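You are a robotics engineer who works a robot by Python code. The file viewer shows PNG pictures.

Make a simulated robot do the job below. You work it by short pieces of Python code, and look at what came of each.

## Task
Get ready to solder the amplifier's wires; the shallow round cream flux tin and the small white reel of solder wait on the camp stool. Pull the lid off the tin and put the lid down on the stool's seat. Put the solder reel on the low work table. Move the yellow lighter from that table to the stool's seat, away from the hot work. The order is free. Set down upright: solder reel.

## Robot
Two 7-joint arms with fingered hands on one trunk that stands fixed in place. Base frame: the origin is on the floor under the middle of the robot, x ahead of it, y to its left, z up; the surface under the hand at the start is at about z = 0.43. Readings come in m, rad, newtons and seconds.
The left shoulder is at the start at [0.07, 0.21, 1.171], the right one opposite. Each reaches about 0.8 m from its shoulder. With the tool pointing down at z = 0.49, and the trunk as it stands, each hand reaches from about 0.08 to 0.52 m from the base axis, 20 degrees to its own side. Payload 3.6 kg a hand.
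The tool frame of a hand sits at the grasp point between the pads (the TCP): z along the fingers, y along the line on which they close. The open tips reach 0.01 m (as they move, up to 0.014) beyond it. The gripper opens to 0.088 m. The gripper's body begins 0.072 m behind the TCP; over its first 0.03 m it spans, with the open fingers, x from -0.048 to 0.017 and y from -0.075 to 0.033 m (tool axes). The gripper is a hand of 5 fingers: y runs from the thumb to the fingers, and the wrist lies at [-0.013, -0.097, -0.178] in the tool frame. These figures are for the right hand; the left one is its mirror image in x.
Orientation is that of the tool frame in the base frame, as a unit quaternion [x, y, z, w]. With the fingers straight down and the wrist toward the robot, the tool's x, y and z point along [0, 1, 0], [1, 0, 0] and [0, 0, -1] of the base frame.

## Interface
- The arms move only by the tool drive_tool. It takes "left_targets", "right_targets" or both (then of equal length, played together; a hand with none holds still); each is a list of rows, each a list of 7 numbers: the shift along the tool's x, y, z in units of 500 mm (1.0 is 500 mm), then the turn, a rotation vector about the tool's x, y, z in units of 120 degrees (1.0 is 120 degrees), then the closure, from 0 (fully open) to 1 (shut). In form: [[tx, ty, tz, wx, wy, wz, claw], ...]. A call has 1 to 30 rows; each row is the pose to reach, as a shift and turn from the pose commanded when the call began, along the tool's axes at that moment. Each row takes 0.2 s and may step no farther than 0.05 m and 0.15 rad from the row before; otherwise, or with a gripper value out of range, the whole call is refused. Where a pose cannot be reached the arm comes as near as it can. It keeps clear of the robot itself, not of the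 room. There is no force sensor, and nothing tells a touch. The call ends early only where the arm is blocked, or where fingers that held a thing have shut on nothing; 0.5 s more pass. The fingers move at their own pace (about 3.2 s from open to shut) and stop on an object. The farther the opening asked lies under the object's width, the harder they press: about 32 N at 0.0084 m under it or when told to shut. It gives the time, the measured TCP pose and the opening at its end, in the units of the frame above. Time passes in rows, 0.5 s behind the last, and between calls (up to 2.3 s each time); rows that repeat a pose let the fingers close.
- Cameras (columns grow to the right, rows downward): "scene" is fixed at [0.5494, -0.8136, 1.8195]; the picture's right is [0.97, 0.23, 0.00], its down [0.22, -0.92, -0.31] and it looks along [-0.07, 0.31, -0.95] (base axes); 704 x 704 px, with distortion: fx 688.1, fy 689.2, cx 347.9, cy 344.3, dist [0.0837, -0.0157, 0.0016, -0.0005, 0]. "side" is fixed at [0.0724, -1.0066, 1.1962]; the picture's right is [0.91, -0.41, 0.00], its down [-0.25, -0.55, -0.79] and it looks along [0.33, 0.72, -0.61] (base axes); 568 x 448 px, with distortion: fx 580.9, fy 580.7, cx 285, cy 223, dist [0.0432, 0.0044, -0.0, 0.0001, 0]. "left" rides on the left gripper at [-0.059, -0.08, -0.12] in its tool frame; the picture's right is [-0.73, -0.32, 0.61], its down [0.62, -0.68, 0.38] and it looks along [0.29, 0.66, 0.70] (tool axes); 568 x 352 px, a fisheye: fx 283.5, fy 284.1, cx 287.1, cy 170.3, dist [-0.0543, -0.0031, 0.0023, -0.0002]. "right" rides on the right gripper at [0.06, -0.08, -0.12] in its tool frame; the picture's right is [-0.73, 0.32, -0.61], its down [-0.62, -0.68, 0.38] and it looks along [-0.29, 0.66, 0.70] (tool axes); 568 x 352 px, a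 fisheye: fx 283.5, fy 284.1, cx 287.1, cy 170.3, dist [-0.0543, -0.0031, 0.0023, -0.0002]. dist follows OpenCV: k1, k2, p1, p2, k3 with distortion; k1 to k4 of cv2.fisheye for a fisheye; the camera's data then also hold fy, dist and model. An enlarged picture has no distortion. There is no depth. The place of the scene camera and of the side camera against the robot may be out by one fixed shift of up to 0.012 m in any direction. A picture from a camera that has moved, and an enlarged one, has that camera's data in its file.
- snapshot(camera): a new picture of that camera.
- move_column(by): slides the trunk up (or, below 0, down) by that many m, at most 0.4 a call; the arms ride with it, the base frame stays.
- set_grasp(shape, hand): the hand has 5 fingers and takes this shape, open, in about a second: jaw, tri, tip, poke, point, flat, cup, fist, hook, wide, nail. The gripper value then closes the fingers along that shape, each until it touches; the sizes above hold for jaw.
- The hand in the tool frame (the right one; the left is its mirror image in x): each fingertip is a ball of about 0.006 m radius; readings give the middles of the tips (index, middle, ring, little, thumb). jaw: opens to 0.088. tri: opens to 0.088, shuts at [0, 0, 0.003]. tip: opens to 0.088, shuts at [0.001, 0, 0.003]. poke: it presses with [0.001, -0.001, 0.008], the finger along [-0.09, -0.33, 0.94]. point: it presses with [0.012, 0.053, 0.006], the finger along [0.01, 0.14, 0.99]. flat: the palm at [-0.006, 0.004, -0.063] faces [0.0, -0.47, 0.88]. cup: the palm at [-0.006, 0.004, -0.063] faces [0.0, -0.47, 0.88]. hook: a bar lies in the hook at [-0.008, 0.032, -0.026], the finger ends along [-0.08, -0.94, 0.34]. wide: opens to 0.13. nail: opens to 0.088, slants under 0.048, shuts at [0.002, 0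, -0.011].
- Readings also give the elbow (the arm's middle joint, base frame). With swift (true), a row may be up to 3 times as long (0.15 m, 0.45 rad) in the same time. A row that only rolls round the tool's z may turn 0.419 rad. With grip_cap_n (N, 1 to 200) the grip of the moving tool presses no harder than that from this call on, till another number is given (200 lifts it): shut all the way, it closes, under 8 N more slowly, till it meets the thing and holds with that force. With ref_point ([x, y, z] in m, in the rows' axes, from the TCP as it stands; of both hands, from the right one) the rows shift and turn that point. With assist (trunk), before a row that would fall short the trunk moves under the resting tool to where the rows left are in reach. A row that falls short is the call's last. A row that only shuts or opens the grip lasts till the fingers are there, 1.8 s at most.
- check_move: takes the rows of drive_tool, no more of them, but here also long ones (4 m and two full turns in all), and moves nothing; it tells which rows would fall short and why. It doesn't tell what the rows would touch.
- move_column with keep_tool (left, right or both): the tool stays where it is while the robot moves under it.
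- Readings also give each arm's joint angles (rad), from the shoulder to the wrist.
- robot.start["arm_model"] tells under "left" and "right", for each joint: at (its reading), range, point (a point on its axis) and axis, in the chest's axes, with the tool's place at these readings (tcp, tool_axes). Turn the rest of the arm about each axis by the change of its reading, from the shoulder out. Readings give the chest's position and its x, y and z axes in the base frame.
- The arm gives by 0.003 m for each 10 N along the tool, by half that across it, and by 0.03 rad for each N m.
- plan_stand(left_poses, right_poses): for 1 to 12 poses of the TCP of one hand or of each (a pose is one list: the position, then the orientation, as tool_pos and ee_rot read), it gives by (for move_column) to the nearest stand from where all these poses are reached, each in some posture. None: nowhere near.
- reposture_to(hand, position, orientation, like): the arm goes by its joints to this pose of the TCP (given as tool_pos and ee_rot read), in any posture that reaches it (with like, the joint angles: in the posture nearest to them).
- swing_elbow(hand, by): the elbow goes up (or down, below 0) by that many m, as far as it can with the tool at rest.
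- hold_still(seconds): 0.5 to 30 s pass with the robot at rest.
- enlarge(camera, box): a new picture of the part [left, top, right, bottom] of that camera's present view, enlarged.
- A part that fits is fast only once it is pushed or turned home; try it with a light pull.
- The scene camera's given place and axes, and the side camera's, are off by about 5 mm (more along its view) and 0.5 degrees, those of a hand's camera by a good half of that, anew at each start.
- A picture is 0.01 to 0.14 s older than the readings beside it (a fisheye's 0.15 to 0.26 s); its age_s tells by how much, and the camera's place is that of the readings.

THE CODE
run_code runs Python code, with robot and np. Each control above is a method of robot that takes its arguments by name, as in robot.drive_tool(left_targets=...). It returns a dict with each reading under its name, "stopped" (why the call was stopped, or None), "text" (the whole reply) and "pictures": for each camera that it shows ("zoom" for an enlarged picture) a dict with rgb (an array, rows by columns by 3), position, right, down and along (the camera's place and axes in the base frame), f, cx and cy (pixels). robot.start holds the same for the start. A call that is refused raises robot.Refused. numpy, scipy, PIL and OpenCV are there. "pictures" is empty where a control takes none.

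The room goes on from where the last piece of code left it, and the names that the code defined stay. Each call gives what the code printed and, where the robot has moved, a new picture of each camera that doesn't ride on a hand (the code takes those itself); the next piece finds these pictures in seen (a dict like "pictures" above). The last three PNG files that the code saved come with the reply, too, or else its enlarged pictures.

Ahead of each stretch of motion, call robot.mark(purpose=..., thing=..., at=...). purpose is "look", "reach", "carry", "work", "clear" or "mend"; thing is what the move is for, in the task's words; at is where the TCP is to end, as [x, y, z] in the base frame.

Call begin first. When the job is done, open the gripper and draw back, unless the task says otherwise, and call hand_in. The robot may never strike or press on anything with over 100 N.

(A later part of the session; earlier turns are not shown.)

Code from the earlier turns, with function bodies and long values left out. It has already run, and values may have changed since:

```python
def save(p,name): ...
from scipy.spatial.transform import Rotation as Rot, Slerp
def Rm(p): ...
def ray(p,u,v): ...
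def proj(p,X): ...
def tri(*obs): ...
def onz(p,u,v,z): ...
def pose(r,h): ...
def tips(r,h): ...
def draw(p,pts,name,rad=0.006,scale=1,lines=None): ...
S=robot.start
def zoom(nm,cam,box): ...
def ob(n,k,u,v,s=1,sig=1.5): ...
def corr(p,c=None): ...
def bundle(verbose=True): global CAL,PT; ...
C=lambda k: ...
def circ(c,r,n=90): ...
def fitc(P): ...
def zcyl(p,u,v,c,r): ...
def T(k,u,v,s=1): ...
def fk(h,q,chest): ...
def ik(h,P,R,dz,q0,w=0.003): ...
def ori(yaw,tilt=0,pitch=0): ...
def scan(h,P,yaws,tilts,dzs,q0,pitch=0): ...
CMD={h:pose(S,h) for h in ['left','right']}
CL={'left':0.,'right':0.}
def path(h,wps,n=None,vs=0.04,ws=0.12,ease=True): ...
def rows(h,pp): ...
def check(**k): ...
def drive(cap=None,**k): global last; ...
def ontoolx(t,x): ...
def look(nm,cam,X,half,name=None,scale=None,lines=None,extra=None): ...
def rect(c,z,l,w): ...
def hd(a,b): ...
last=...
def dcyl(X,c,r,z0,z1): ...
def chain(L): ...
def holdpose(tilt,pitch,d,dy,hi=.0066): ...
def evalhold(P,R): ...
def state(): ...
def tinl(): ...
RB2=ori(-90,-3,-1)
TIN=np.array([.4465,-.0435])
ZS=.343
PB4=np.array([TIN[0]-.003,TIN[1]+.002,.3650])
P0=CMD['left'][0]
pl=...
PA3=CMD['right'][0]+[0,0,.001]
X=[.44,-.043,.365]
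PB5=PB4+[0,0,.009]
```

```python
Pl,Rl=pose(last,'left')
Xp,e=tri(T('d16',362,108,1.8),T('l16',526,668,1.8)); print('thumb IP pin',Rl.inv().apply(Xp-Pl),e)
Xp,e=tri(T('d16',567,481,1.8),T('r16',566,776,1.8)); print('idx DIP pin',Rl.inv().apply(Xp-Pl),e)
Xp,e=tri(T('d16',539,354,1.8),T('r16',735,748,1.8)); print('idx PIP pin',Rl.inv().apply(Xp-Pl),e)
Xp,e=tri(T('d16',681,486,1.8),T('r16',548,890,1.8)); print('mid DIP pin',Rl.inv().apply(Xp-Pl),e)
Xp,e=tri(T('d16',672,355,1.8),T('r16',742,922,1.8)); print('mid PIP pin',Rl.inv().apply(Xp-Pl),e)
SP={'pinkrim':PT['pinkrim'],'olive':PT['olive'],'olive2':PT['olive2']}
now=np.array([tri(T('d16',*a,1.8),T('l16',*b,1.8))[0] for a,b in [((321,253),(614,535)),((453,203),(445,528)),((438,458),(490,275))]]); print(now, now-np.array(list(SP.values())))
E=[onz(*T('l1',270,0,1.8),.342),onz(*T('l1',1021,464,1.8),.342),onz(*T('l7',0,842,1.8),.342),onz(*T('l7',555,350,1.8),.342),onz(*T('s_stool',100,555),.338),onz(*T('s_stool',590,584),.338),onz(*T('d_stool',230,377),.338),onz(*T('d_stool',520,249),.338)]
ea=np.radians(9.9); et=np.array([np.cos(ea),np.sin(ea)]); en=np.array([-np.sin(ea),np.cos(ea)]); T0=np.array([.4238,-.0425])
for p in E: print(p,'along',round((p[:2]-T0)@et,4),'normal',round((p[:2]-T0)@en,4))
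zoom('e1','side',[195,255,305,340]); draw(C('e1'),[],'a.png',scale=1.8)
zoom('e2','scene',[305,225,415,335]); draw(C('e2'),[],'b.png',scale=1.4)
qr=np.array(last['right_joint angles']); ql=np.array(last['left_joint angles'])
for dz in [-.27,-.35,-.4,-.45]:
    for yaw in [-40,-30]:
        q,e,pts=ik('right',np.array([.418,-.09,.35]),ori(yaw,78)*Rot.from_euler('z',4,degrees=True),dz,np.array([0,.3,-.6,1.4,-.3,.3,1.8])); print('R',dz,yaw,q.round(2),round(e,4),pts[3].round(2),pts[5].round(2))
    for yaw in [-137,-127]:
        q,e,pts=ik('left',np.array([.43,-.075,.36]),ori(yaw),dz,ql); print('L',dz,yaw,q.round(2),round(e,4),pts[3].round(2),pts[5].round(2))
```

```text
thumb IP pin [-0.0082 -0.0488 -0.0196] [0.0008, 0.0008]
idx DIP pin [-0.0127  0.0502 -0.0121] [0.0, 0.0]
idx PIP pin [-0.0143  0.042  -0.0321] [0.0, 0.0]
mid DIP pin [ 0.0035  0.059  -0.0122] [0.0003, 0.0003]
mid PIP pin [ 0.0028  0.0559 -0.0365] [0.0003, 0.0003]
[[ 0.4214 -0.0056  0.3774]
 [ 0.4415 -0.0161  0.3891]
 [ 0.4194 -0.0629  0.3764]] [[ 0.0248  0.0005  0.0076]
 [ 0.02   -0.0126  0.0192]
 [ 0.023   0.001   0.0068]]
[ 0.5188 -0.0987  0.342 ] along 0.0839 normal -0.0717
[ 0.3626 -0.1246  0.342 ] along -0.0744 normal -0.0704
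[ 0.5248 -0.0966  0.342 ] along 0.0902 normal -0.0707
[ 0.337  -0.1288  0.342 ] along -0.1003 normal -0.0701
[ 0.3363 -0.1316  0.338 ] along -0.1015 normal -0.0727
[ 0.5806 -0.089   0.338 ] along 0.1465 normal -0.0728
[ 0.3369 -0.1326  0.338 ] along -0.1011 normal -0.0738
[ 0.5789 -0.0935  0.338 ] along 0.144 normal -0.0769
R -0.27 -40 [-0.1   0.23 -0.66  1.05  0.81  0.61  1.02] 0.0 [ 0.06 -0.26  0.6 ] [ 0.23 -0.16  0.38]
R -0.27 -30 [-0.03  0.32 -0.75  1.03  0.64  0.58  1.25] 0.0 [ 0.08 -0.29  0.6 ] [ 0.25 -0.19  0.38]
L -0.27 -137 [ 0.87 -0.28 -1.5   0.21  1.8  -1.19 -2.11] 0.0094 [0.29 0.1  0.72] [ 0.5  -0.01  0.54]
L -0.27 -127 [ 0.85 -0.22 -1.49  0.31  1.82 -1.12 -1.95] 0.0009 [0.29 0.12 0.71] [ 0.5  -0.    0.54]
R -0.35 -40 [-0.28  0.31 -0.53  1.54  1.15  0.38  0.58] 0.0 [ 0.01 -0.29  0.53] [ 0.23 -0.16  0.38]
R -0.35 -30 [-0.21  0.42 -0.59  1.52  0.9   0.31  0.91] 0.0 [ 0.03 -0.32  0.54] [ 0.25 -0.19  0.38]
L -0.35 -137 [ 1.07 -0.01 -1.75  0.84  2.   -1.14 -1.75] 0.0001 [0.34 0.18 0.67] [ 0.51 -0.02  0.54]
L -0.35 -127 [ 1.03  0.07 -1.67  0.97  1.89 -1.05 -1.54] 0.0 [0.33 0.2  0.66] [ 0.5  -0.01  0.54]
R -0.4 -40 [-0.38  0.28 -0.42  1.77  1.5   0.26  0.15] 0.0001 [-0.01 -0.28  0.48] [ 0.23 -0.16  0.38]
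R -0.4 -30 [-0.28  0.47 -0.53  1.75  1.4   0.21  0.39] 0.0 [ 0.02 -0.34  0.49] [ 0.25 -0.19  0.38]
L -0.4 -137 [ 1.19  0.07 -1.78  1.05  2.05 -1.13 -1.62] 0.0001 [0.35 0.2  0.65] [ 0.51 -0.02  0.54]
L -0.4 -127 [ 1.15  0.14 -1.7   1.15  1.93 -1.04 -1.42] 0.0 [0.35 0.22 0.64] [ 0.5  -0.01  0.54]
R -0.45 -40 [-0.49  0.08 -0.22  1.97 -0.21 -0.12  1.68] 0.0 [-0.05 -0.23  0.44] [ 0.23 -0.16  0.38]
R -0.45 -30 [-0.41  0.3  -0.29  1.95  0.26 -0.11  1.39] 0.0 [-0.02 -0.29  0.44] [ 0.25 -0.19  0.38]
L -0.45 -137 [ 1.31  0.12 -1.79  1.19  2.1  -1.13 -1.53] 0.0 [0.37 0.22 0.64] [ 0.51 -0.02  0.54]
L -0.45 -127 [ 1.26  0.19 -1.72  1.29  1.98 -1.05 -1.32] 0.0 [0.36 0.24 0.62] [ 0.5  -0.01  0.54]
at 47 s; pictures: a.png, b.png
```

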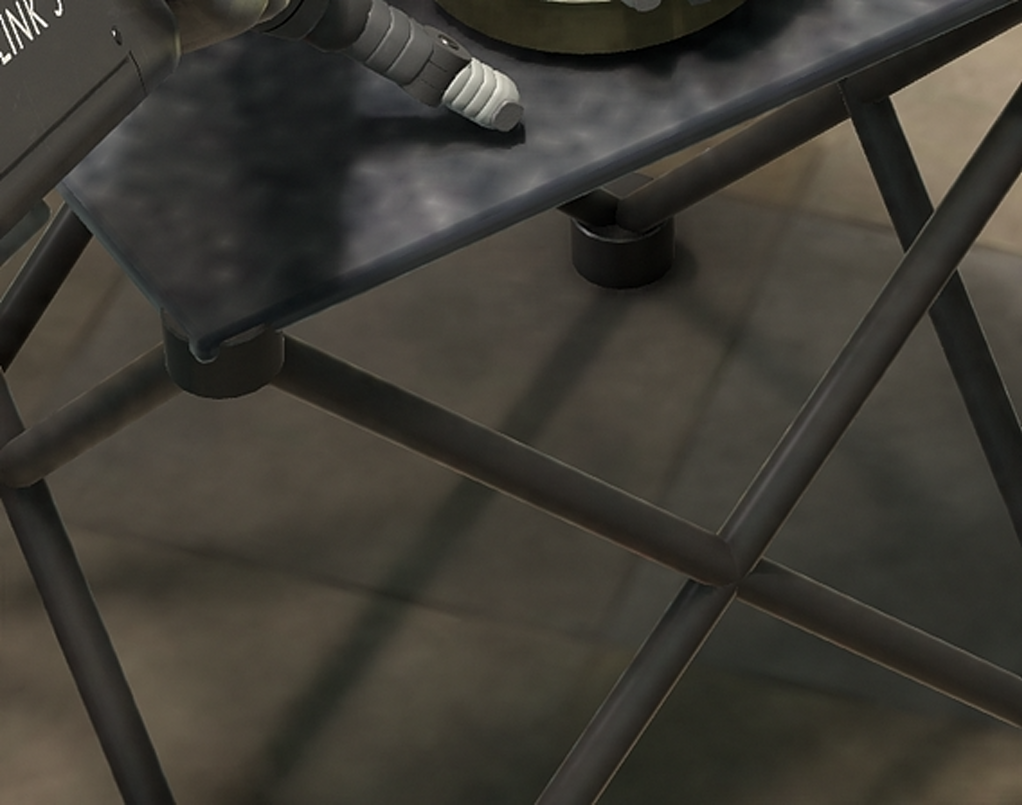

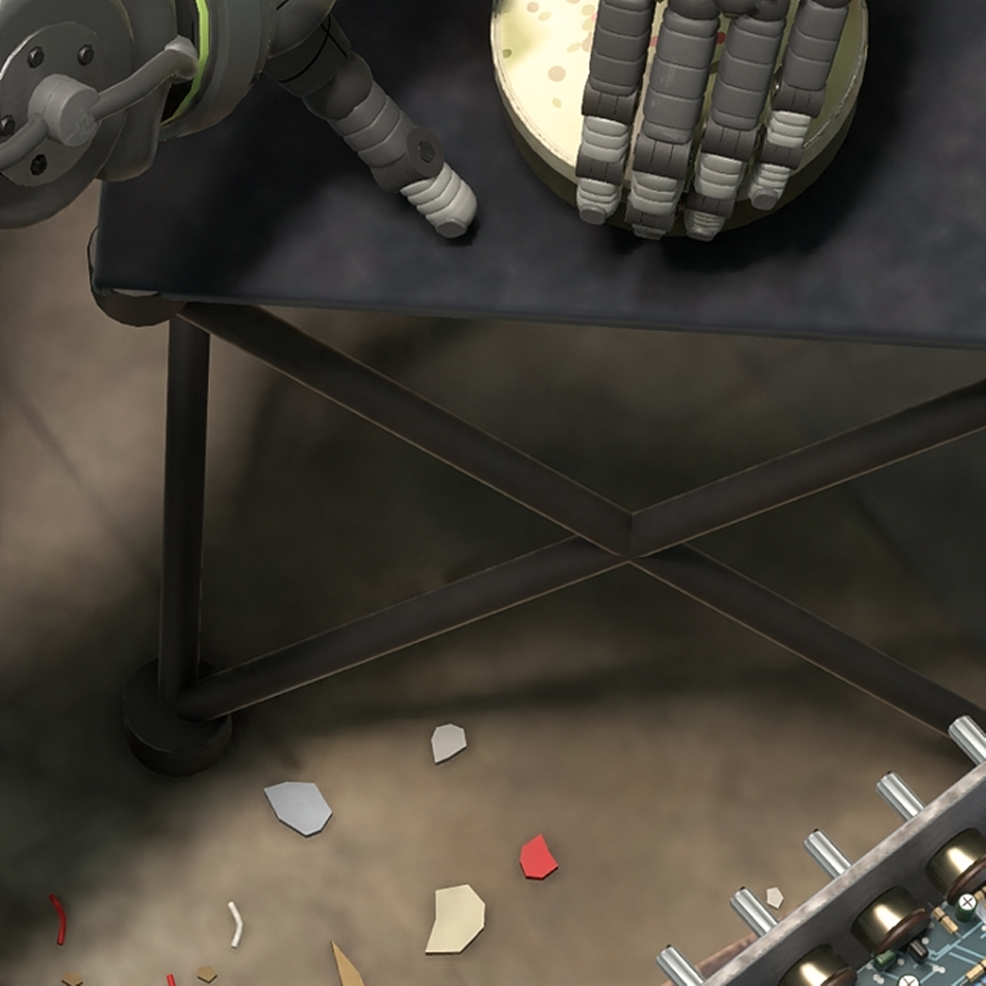

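```python
FG={'index':([[.009,.0245,-.066],[.007,.0367,-.030],[.005,.0443,-.0103],[.005,.049,.002]],[.008,.007,.0062,.006]),
'middle':([[-.009,.029,-.066],[-.0095,.0534,-.0345],[-.0095,.0549,-.0116],[-.0095,.0497,.0032]],[.008,.007,.0062,.006]),
'ring':([[-.024,.024,-.068],[-.024,.047,-.037],[-.023,.052,-.015],[-.023,.05,0]],[.008,.007,.006,.0058]),
'little':([[-.040,.018,-.068],[-.039,.034,-.043],[-.037,.043,-.028],[-.036,.046,-.016]],[.007,.006,.0053,.005]),
'thumb':([[.008,-.025,-.079],[.004,-.036,-.044],[0,-.0455,-.016],[0,-.05,.001]],[.0125,.0095,.0075,.0066])}
def hand(h,P,R,w,wt=None):
    out={}
    for n,(L,rd) in FG.items():
        L=np.array(L); ww=wt if (n=='thumb' and wt) else w
        a=(ww-.05)/(.077 if n=='thumb' else .065)*(1 if n=='thumb' else -1)
        L=L[0]+Rot.from_rotvec([a,0,0]).apply(L-L[0])
        A=np.c_[L,rd]; out[n]=np.vstack([np.linspace(a,b,8) for a,b in zip(A,A[1:])])
    out['palm']=np.vstack([np.linspace([x,.018,-.072,.011],[-.013+(x+.015)*.6,-.04,-.103,.014],8) for x in np.linspace(-.038,.007,6)])
    ax=np.array([0,.6,.8]); u=np.array([1,0,0]); v=np.cross(ax,u); t=np.linspace(0,2*np.pi,24)
    out['wrist']=np.vstack([np.c_[np.array([-.013,-.097,-.178])+s*ax+.032*(np.outer(np.cos(t),u)+np.outer(np.sin(t),v)),np.full(24,.006)] for s in (.05,.06,.07)]+[[[-.013,-.097,-.178,.052]]])
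    out['cam']=np.array([[.061,-.09,-.131,.02]])
    for n,A in out.items():
        A=A.copy()
        if h=='left': A[:,0]*=-1
        A[:,:3]=P+R.apply(A[:,:3]); out[n]=A
    return out
def dseat(A):
    q=np.c_[(A[:,:2]-T0)@et-.0225,(A[:,:2]-T0)@en-.078,A[:,2]-(ZS-.004)]
    d=abs(q)-[.1485,.1485,.004]
    return np.linalg.norm(np.maximum(d,0),axis=1)+np.minimum(d.max(1),0)-A[:,3]
def mm(d): return {k:round(float(v)*1000,1) for k,v in d.items()}
def hh(Ha,Hb,lim=.012):
    return mm({a+'/'+b:d for a,A in Ha.items() for b,B in Hb.items() if (d:=(np.linalg.norm(A[:,None,:3]-B[None,:,:3],axis=2)-A[:,None,3]-B[None,:,3]).min())<lim})
def poseA(c,psi,tilt,roll,d,hi=.0075,dy=0):
    R=ori(psi-90,tilt)*Rot.from_euler('z',roll,degrees=True); u=np.array([np.cos(np.radians(psi)),np.sin(np.radians(psi))])
    return np.r_[c-d*u+dy*np.array([u[1],-u[0]]),ZS+hi-R.apply([.005,.05,.002])[2]],R
def poseB(c,yaw,pitch,hm,xc=.004,tilt=-3,yc=.001):
    R=ori(yaw,tilt,pitch); P=np.r_[c,0]-R.apply([xc,yc,0]); P[2]=ZS+hm-R.apply([.0095,.053,.002])[2]; return P,R
for off in [.0315,.034]:
  c=T0-off*en
  for psi,tilt in [(45,78),(50,78),(55,82),(60,85)]:
    P,R=poseA(c,psi,tilt,4,.018); H=hand('right',P,R,.048)
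    print(off,psi,tilt,'seat',mm({n:dseat(A).min() for n,A in H.items()}))
    H=hand('right',P,R,.051)
    print('   body',mm({n:(dcyl(A[:,:3],c,.048,ZS,ZS+.026)-A[:,3]).min() for n,A in H.items() if n in FG}),'lid',mm({n:(dcyl(A[:,:3],c,.0496,ZS+.0185,ZS+.0275)-A[:,3]).min() for n,A in H.items() if n in('index','thumb')}))
    if off<.032:
      for dyaw in [-3,-7,-11,-15]:
        print('   B',dyaw,hh(H,hand('left',*poseB(c,psi-180+dyaw,2,.014),.055)))
```

```text
0.0315 45 78 seat {'index': 5.1, 'middle': 3.0, 'ring': 10.7, 'little': 22.3, 'thumb': 2.8, 'palm': -10.8, 'wrist': 17.2, 'cam': 84.2}
   body {'index': -1.4, 'middle': 2.6, 'ring': 14.7, 'little': 26.3, 'thumb': -1.0} lid {'index': 1.2, 'thumb': 1.4}
   B -3 {'index/ring': 3.7, 'index/little': 2.3, 'thumb/index': 10.3}
   B -7 {'index/ring': 6.9, 'index/little': 2.9, 'thumb/index': 7.3}
   B -11 {'index/ring': 10.2, 'index/little': 3.9, 'thumb/index': 4.5}
   B -15 {'index/little': 5.7, 'thumb/index': 1.8, 'thumb/middle': 9.9}
0.0315 50 78 seat {'index': 4.1, 'middle': 1.7, 'ring': 10.0, 'little': 23.2, 'thumb': 2.8, 'palm': -4.2, 'wrist': 15.9, 'cam': 83.8}
   body {'index': -1.4, 'middle': 2.6, 'ring': 14.7, 'little': 26.3, 'thumb': -1.0} lid {'index': 1.2, 'thumb': 1.4}
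   B -3 {'index/ring': 3.7, 'index/little': 2.3, 'thumb/index': 10.3}
   B -7 {'index/ring': 6.9, 'index/little': 2.9, 'thumb/index': 7.3}
   B -11 {'index/ring': 10.2, 'index/little': 3.9, 'thumb/index': 4.5}
   B -15 {'index/little': 5.7, 'thumb/index': 1.8, 'thumb/middle': 9.9}
0.0315 55 82 seat {'index': 3.1, 'middle': -0.6, 'ring': 8.7, 'little': 23.4, 'thumb': 2.8, 'palm': 4.7, 'wrist': 12.4, 'cam': 76.6}
   body {'index': -1.4, 'middle': 2.5, 'ring': 15.0, 'little': 27.3, 'thumb': -1.0} lid {'index': 2.5, 'thumb': 2.2}
   B -3 {'index/ring': 4.3, 'index/little': 5.2, 'thumb/index': 10.2}
   B -7 {'index/ring': 7.6, 'index/little': 5.8, 'thumb/index': 7.2}
   B -11 {'index/ring': 10.9, 'index/little': 6.7, 'thumb/index': 4.4}
   B -15 {'index/little': 8.4, 'thumb/index': 1.8, 'thumb/middle': 11.2}
0.0315 60 85 seat {'index': 2.2, 'middle': -3.2, 'ring': 7.5, 'little': 23.2, 'thumb': 2.8, 'palm': 14.2, 'wrist': 9.2, 'cam': 71.4}
   body {'index': -1.3, 'middle': 2.4, 'ring': 15.1, 'little': 28.0, 'thumb': -0.9} lid {'index': 3.4, 'thumb': 2.7}
   B -3 {'index/ring': 4.7, 'index/little': 7.4, 'thumb/index': 10.3}
   B -7 {'index/ring': 8.0, 'index/little': 7.9, 'thumb/index': 7.3}
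   B -11 {'index/ring': 11.4, 'index/little': 8.8, 'thumb/index': 4.6}
   B -15 {'index/little': 10.3, 'thumb/index': 2.1, 'thumb/middle': 11.9}
0.034 45 78 seat {'index': 7.1, 'middle': 5.5, 'ring': 12.5, 'little': 24.5, 'thumb': 2.8, 'palm': -9.5, 'wrist': 17.2, 'cam': 84.2}
   body {'index': -1.4, 'middle': 2.6, 'ring': 14.7, 'little': 26.3, 'thumb': -1.0} lid {'index': 1.2, 'thumb': 1.4}
0.034 50 78 seat {'index': 5.9, 'middle': 4.2, 'ring': 11.8, 'little': 25.0, 'thumb': 2.8, 'palm': -1.9, 'wrist': 15.9, 'cam': 83.8}
   body {'index': -1.4, 'middle': 2.6, 'ring': 14.7, 'little': 26.3, 'thumb': -1.0} lid {'index': 1.2, 'thumb': 1.4}
0.034 55 82 seat {'index': 4.6, 'middle': 1.9, 'ring': 10.3, 'little': 25.0, 'thumb': 2.8, 'palm': 7.2, 'wrist': 12.4, 'cam': 76.6}
   body {'index': -1.4, 'middle': 2.5, 'ring': 15.0, 'little': 27.3, 'thumb': -1.0} lid {'index': 2.5, 'thumb': 2.2}
0.034 60 85 seat {'index': 3.3, 'middle': -0.7, 'ring': 8.7, 'little': 24.7, 'thumb': 2.8, 'palm': 16.7, 'wrist': 9.9, 'cam': 71.8}
   body {'index': -1.3, 'middle': 2.4, 'ring': 15.1, 'little': 28.0, 'thumb': -0.9} lid {'index': 3.4, 'thumb': 2.7}
at 47 s; pictures: none, as the robot has not moved
```

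```python
PSI=54; uA=np.array([np.cos(np.radians(PSI)),np.sin(np.radians(PSI))])
TE=T0-.0345*en; print(TE)
PAe,RAe=poseA(TE,PSI,82,4,.018); print(PAe)
P0,R0r=CMD['right']; print(np.degrees((RAe*R0r.inv()).magnitude()),(RAe*R0r.inv()).as_rotvec())
sl=Slerp([0,1],Rot.concatenate([R0r,RAe]))
PRE=PAe+np.r_[-.045*uA,.012]
pr=path('right',[([.378,-.052,.385],sl(.04),0),([.355,-.12,.425],sl(.4),0),([.375,-.14,.395],sl(.85),0),(PRE,RAe,0)],vs=.025,ws=.125)
dB=np.r_[TE-np.array([.4478,-.0417]),0]
PB6=CMD['left'][0]+dB+[0,0,-.0085]
pl=path('left',[(CMD['left'][0]+dB*.9,RB2,.34),(PB6,RB2,.34)],n=10)
pl=[(CMD['left'][0],RB2,.34)]*(len(pr)-len(pl))+pl
print(len(pr),max((b[1]*a[1].inv()).magnitude() for a,b in zip(pr,pr[1:])))
REEL=np.array([.332,.050]); q=qr
for a,b in zip(pr,pl):
    H=hand('right',a[0],a[1],.05); A=np.vstack(list(H.values())); A3=np.vstack([v for k,v in H.items() if k not in('ring','little')]); c=b[0][:2]+[.004,0]
    q,e,pts=ik('right',a[0],a[1],-.27,q)
    print(round(dseat(A).min(),3),'tin',round((dcyl(A3[:,:3],c,.0496,ZS,ZS+.036)-A3[:,3]).min(),3),'reel',round((dcyl(A[:,:3],REEL,.021,ZS,ZS+.028)-A[:,3]).min(),3),hh(H,hand('left',b[0],b[1],.053),.02),q.round(2),round(e,4),pts[5].round(2))
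c=check(right=pr,left=pl)
print('base top',tri(T('l_tin',943,522,2),(corr(dict(S['pictures']['side'],cam='side')),133,374)))
```

```text
[ 0.4297 -0.0765]
[ 0.4192 -0.091   0.3493]
158.69754839991586 [ 2.181   1.2435 -1.1698]
28 0.10737489704134213
0.01 tin 0.011 reel 0.041 {} [ 0.11  0.57 -1.03  1.59  0.3  -0.18 -0.82] 0.0 [ 0.28 -0.16  0.5 ]
0.024 tin 0.017 reel 0.043 {} [ 0.09  0.61 -1.03  1.67  0.24 -0.19 -0.71] 0.0 [ 0.27 -0.16  0.51]
0.03 tin 0.025 reel 0.048 {} [ 0.08  0.65 -1.02  1.71  0.21 -0.16 -0.58] 0.0 [ 0.27 -0.17  0.52]
0.034 tin 0.032 reel 0.058 {} [ 0.07  0.7  -1.03  1.74  0.12 -0.1  -0.38] 0.0 [ 0.26 -0.18  0.52]
0.036 tin 0.04 reel 0.07 {} [ 0.06  0.74 -1.03  1.75 -0.3  -0.05  0.16] 0.0 [ 0.26 -0.2   0.52]
0.039 tin 0.047 reel 0.083 {} [ 0.02  0.76 -0.97  1.76  0.6   0.01 -0.65] 0.0 [ 0.26 -0.21  0.52]
0.041 tin 0.055 reel 0.096 {} [ 0.04  0.81 -1.02  1.76  0.77  0.1  -0.69] 0.0 [ 0.25 -0.22  0.52]
0.042 tin 0.061 reel 0.108 {} [ 0.04  0.84 -1.04  1.76  0.75  0.18 -0.54] 0.0 [ 0.25 -0.24  0.51]
0.044 tin 0.067 reel 0.12 {} [ 0.04  0.87 -1.05  1.75  0.73  0.25 -0.42] 0.0 [ 0.24 -0.25  0.51]
0.045 tin 0.071 reel 0.131 {} [ 0.03  0.88 -1.06  1.73  0.73  0.32 -0.31] 0.0 [ 0.24 -0.26  0.51]
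0.045 tin 0.074 reel 0.141 {} [ 0.03  0.89 -1.06  1.71  0.73  0.38 -0.21] 0.0 [ 0.24 -0.26  0.5 ]
0.044 tin 0.076 reel 0.148 {} [ 0.02  0.89 -1.06  1.68  0.74  0.43 -0.12] 0.0 [ 0.23 -0.27  0.49]
0.043 tin 0.077 reel 0.154 {} [ 0.01  0.88 -1.06  1.65  0.75  0.49 -0.03] 0.0 [ 0.23 -0.27  0.49]
0.041 tin 0.077 reel 0.16 {} [-0.    0.86 -1.05  1.62  0.76  0.53  0.06] 0.0 [ 0.23 -0.27  0.48]
0.04 tin 0.077 reel 0.164 {} [-0.02  0.84 -1.04  1.59  0.76  0.57  0.15] 0.0 [ 0.23 -0.27  0.47]
0.038 tin 0.076 reel 0.162 {} [-0.04  0.82 -1.02  1.56  0.76  0.61  0.24] 0.0 [ 0.22 -0.27  0.46]
0.037 tin 0.075 reel 0.16 {} [-0.06  0.8  -0.99  1.53  0.76  0.63  0.34] 0.0 [ 0.22 -0.27  0.46]
0.036 tin 0.074 reel 0.157 {} [-0.08  0.77 -0.96  1.49  0.76  0.66  0.43] 0.0 [ 0.22 -0.27  0.45]
0.035 tin 0.071 reel 0.154 {} [-0.1   0.73 -0.93  1.46  0.75  0.67  0.52] 0.0 [ 0.21 -0.27  0.44]
0.034 tin 0.065 reel 0.151 {} [-0.12  0.7  -0.9   1.42  0.75  0.69  0.61] 0.0 [ 0.21 -0.27  0.43]
0.034 tin 0.059 reel 0.148 {} [-0.13  0.66 -0.87  1.39  0.75  0.7   0.7 ] 0.0 [ 0.21 -0.26  0.43]
0.033 tin 0.052 reel 0.145 {} [-0.14  0.63 -0.85  1.36  0.75  0.7   0.78] 0.0 [ 0.21 -0.26  0.42]
0.032 tin 0.047 reel 0.142 {} [-0.15  0.6  -0.83  1.33  0.77  0.71  0.86] 0.0 [ 0.21 -0.25  0.42]
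0.031 tin 0.041 reel 0.139 {} [-0.15  0.56 -0.81  1.3   0.78  0.71  0.93] 0.0 [ 0.21 -0.25  0.41]
0.027 tin 0.035 reel 0.133 {} [-0.15  0.51 -0.79  1.25  0.79  0.71  1.01] 0.0 [ 0.21 -0.24  0.4 ]
0.022 tin 0.028 reel 0.127 {'index/middle': 15.8} [-0.13  0.46 -0.79  1.19  0.8   0.71  1.09] 0.0 [ 0.21 -0.23  0.39]
0.017 tin 0.024 reel 0.123 {'index/index': 18.0, 'index/middle': 13.6, 'index/ring': 19.8, 'middle/middle': 18.8} [-0.12  0.42 -0.79  1.14  0.81  0.72  1.15] 0.0 [ 0.21 -0.22  0.38]
0.015 tin 0.023 reel 0.121 {'index/index': 17.6, 'index/middle': 12.8, 'index/ring': 17.7, 'middle/middle': 18.4} [-0.11  0.4  -0.79  1.11  0.82  0.72  1.18] 0.0 [ 0.21 -0.21  0.38]
every row is in reach
left fingertips at the last pose, as now bent (base frame): [[0.42, -0.13, 0.366], [0.435, -0.13, 0.364], [0.448, -0.128, 0.365], [0.462, -0.123, 0.38], [0.425, -0.025, 0.364]]
right fingertips at the last pose, as now bent (base frame): [[0.434, -0.154, 0.365], [0.434, -0.155, 0.351], [0.358, -0.163, 0.348], [0.353, -0.167, 0.34], [0.354, -0.096, 0.365]]
base top (array([ 0.1328, -0.1509,  0.1785]), [0.0286, 0.0286])
at 47 s; pictures: scene, side
```

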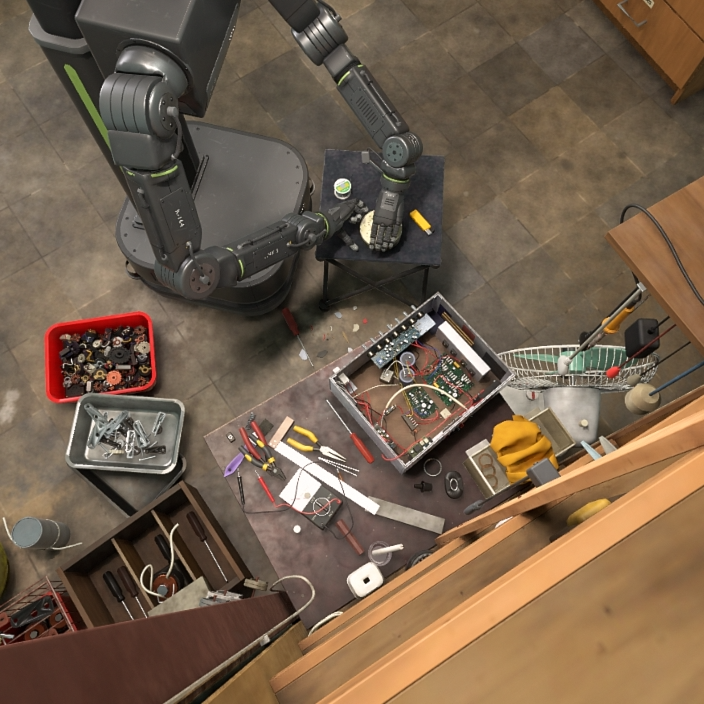

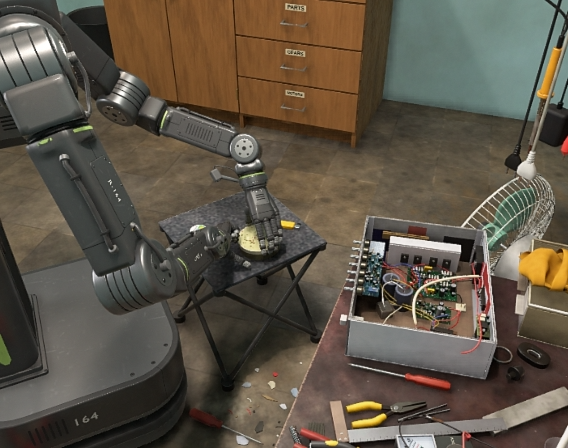

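```python
PRE=PAe+np.r_[-.06*uA,.012]
pr=path('right',[([.378,-.052,.385],sl(.06),0),([.355,-.12,.42],sl(.4),0),([.37,-.143,.39],sl(.83),0),(PRE,RAe,0)],vs=.03,ws=.14,n=23)
pl=path('left',[(CMD['left'][0]+dB*.9,RB2,.34),(PB6,RB2,.34)],n=10)
pl=[(CMD['left'][0],RB2,.34)]*4+pl; pl+=[pl[-1]]*(len(pr)-len(pl))
print(max((b[1]*a[1].inv()).magnitude() for a,b in zip(pr,pr[1:])))
m=[]
for a,b in zip(pr,pl):
    H=hand('right',a[0],a[1],.05); A=np.vstack([v for k,v in H.items() if k not in('ring','little')]); c=b[0][:2]+[.004,0]
    m.append([dseat(A).min(),(dcyl(A[:,:3],c,.0496,ZS,ZS+.036)-A[:,3]).min()])
print(np.min(m,0))
c=check(right=pr,left=pl)
if 'every row is in reach' in c['text'] and np.min(m)>.006:
    robot.mark(purpose='mend',thing='flux tin',at=PB6.tolist())
    r=drive(right=pr,left=pl)
    TIN=TE.copy(); state()
    X=[*TE,.36]
    look('d17','side',X,.1,'a.png',lines=tinl()); look('s17','scene',X,.1,'b.png',lines=tinl()); look('r17','right',X,.08,'c.png',lines=tinl())
```

```text
0.12942966048699056
[0.0115 0.0112]
every row is in reach
left fingertips at the last pose, as now bent (base frame): [[0.42, -0.13, 0.366], [0.435, -0.13, 0.364], [0.448, -0.128, 0.365], [0.462, -0.123, 0.38], [0.425, -0.025, 0.364]]
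right fingertips at the last pose, as now bent (base frame): [[0.425, -0.166, 0.365], [0.425, -0.167, 0.351], [0.349, -0.175, 0.348], [0.344, -0.179, 0.34], [0.345, -0.109, 0.365]]
t 52.5 stopped None chest z 0.8996
right [ 0.385  -0.1397  0.3613] err [ 0.0011 -0.0001  0.    ] rot err [ 0.0059  0.0026 -0.0057] open 0.0874 q [-0.07, 0.48, -0.932, 1.122, 0.986, 0.799, 1.134]
left [ 0.4242 -0.0777  0.3657] err [-0.0012 -0.0014  0.0002] rot err [ 0.0015 -0.0044  0.0015] open 0.0938 q [0.511, 0.047, -0.944, 1.005, 1.075, -0.953, -1.082]
right tips tool [[0.0069, 0.0487, 0.0021], [-0.0082, 0.0502, 0.003], [-0.0203, -0.006, -0.0471], [-0.0294, -0.0066, -0.0517], [0.0, -0.0501, 0.001]]
  radial [ 90.3  91.5 126.9 132.8  90.1] h [21.2  6.   5.1 -3.2 21.9] dx [ -3.7  -4.1 -80.  -84.5 -84.1]
left tips tool [[-0.0051, 0.0523, 0.0015], [0.0089, 0.0534, 0.001], [0.0221, 0.0511, -0.0004], [0.0359, 0.047, -0.0161], [0.0006, -0.0524, -0.0002]]
  radial [54.6 54.7 54.9 57.2 51.4] h [22.3 22.1 22.9 37.8 22. ] dx [-10.6   3.4  16.7  31.2  -5. ]
at 53 s; pictures: scene, side, a.png, b.png, c.png
```

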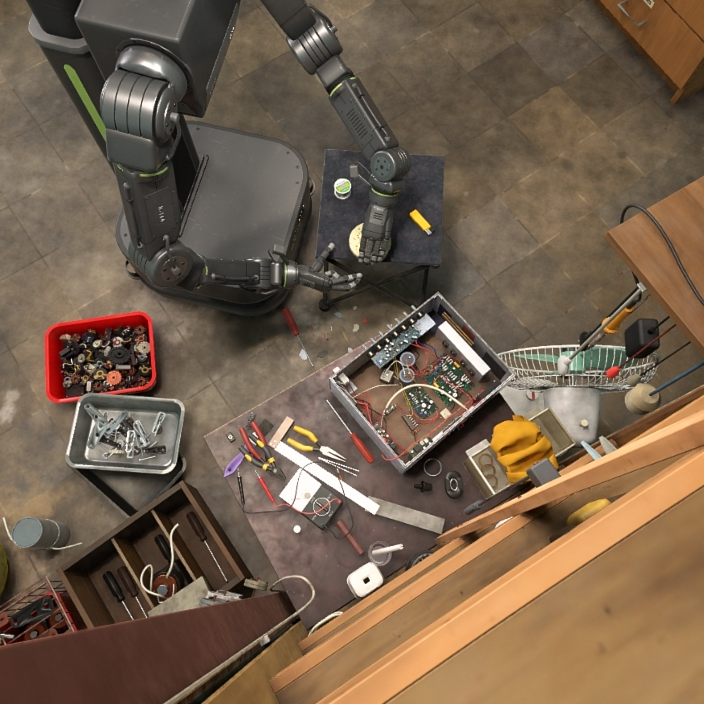

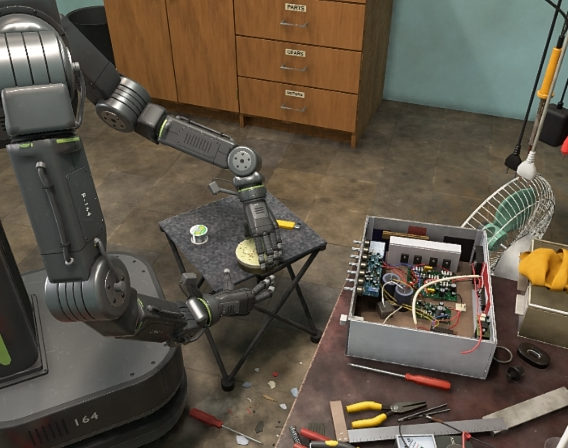

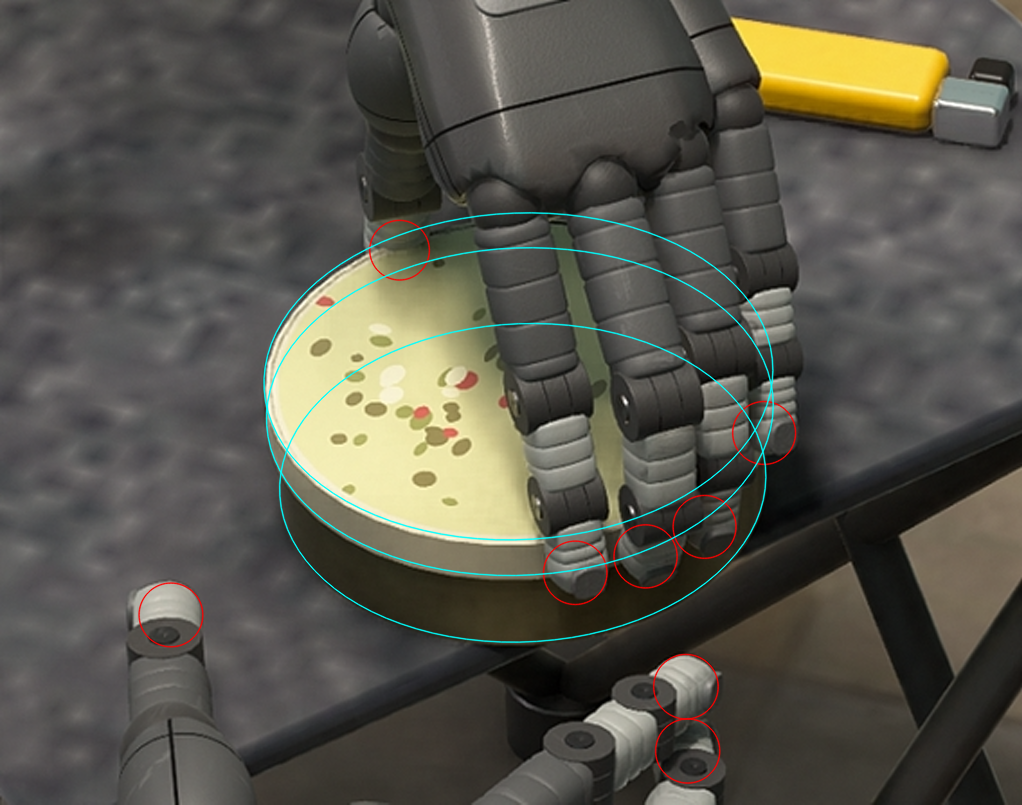

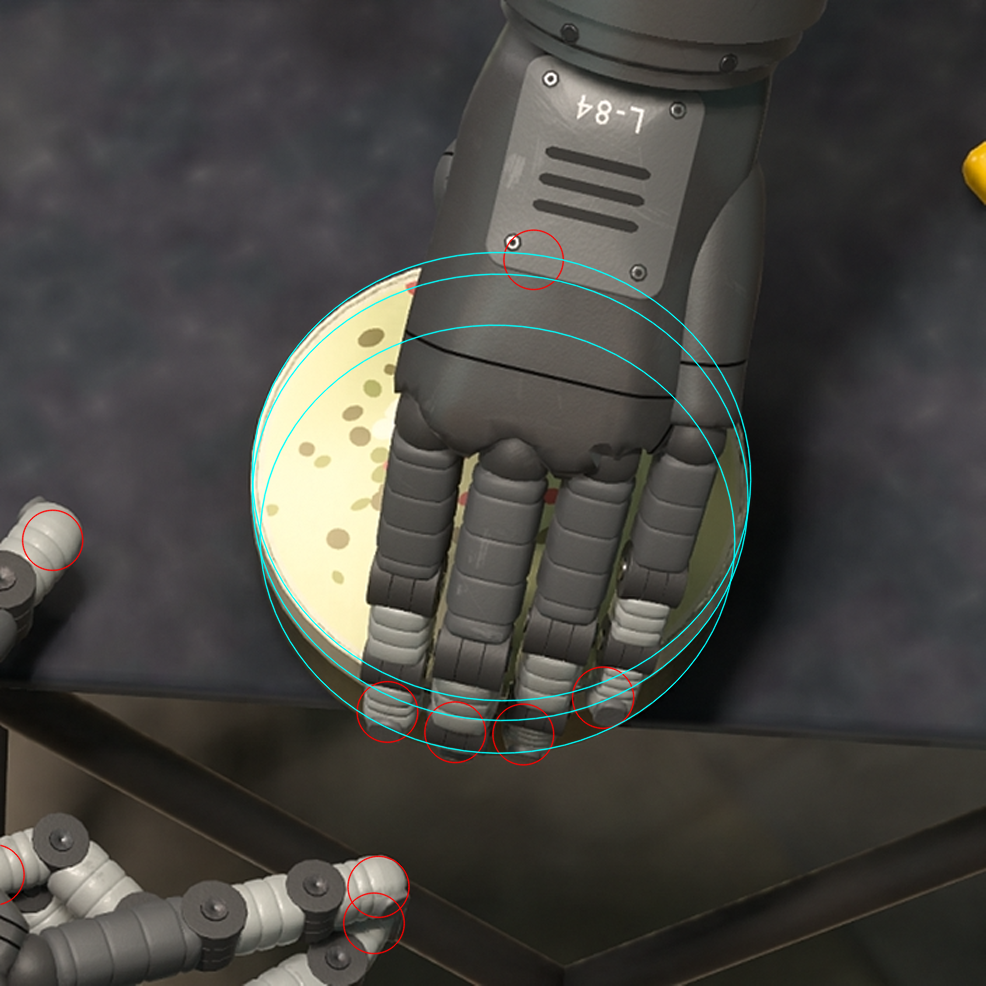

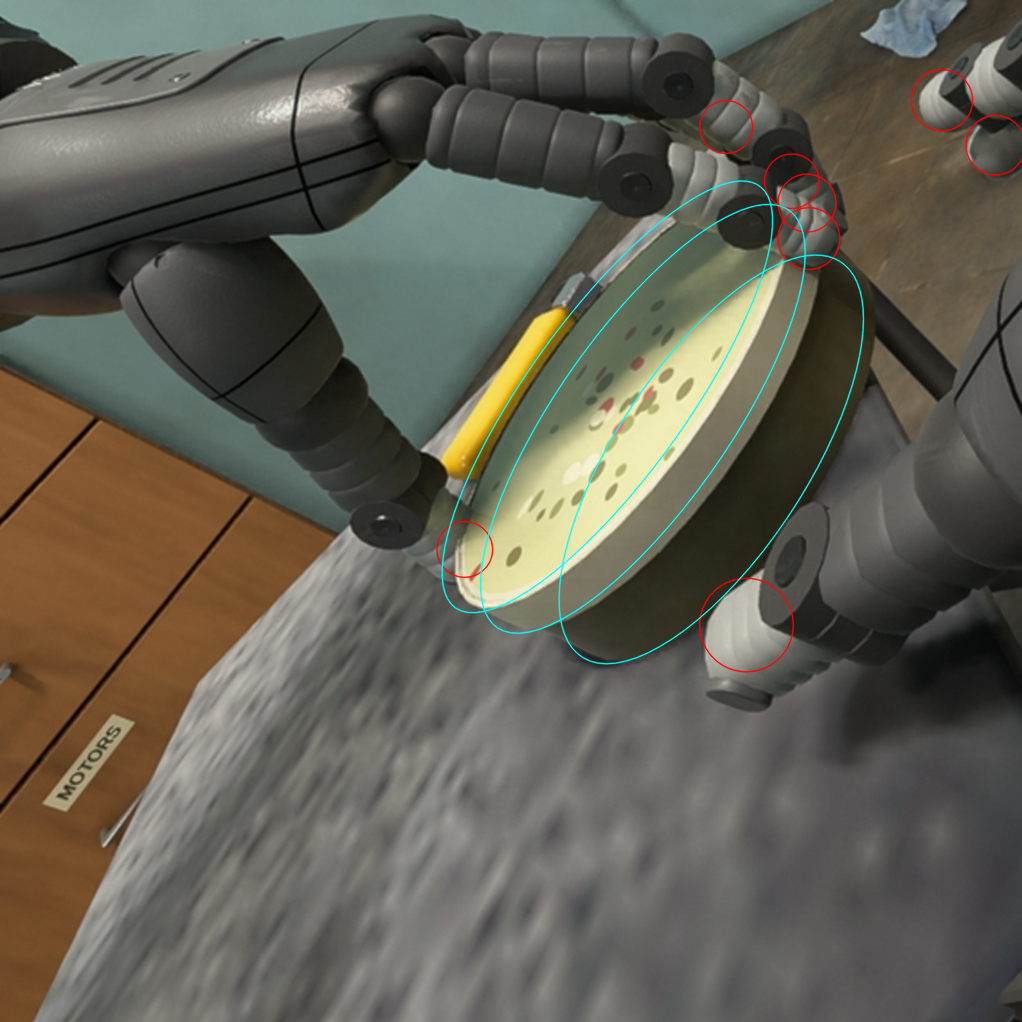

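```python
robot.mark(purpose='mend',thing='lid of the flux tin',at=[.43,-.075,.359])
r=drive(left=[(PB6,RB2,.10)])
r=robot.set_grasp(shape='wide',hand='right'); last=r; CL['right']=0.
r=robot.move_column(by=-0.10,keep_tool='both'); last=r; print(r['text'])
for h in CMD: print(h,pose(r,h)[0]-CMD[h][0],(pose(r,h)[1]*CMD[h][1].inv()).as_rotvec())
TIN=np.array([.430,-.0783]); ZS=.3425; state()
look('d18','side',X,.1,'a.png',lines=tinl()); look('s18','scene',X,.1,'b.png',lines=tinl()[:1]); look('r18','right',X,.08,'c.png',lines=tinl())
```

```text
t 53.9 stopped None chest z 0.8996
left [ 0.4241 -0.0758  0.3654] err [-0.0013  0.0005 -0.0001] rot err [-0.0005 -0.0024  0.0016] open 0.1175 q [0.508, 0.049, -0.944, 1.009, 1.073, -0.953, -1.082]
clock: 56.9
left_tool_pos: [0.4246, -0.0757, 0.3659]
left_ee_rot: [1.0, 0.002, -0.024, 0.01]
left_opening: 0.1175
left_shape: wide
left_fingertips: [[-0.0044, 0.0641, -0.0068], [0.009, 0.0635, -0.0055], [0.0236, 0.0643, -0.009], [0.0366, 0.0605, -0.0265], [-0.0004, -0.0648, -0.0075]]
left_joint angles: [0.55, 0.164, -0.939, 1.415, 1.012, -1.164, -0.773]
left_elbow: [0.2449, 0.237, 0.5466]
right_tool_pos: [0.3858, -0.1398, 0.3618]
right_ee_rot: [0.685, 0.316, 0.575, -0.317]
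right_opening: 0.1296
right_shape: wide
right_fingertips: [[0.0046, 0.0713, -0.012], [-0.0094, 0.0714, -0.0108], [-0.0229, 0.0703, -0.0138], [-0.038, 0.0649, -0.0315], [0.0001, -0.0717, -0.0125]]
right_joint angles: [-0.279, 0.654, -0.723, 1.693, 1.276, 0.572, 0.728]
right_elbow: [0.0233, -0.3825, 0.5497]
trunk travel left (down, up): [-0.337, 0.603]
chest position: [0.0007, -0.0004, 0.8005]
chest axes: [[1.0, 0.0, -0.0016], [0.0, 1.0, 0.0008], [0.0016, -0.0008, 1.0]]
left [-0.0008  0.0006  0.0004] [-0.0025 -0.0043  0.0036]
right [ 0.0019 -0.0002  0.0005] [ 0.0021  0.0007 -0.0067]
right tips tool [[0.0046, 0.0713, -0.012], [-0.0094, 0.0714, -0.0108], [-0.0229, 0.0703, -0.0138], [-0.038, 0.0649, -0.0315], [0.0001, -0.0717, -0.0125]]
  radial [113.7 113.7 116.2 129.1 112.4] h [ 20.4   6.4  -6.4 -18.5  26.2] dx [   6.2    5.1    0.6  -16.2 -108.7]
left tips tool [[-0.0044, 0.0641, -0.0068], [0.009, 0.0635, -0.0055], [0.0236, 0.0643, -0.009], [0.0366, 0.0605, -0.0265], [-0.0004, -0.0648, -0.0075]]
  radial [62.  60.9 64.3 65.9 67.8] h [31.7 29.7 32.5 49.3 29.6] dx [-9.2  4.1 18.9 32.7 -5.7]
at 57 s; pictures: scene, side, a.png, b.png, c.png
```

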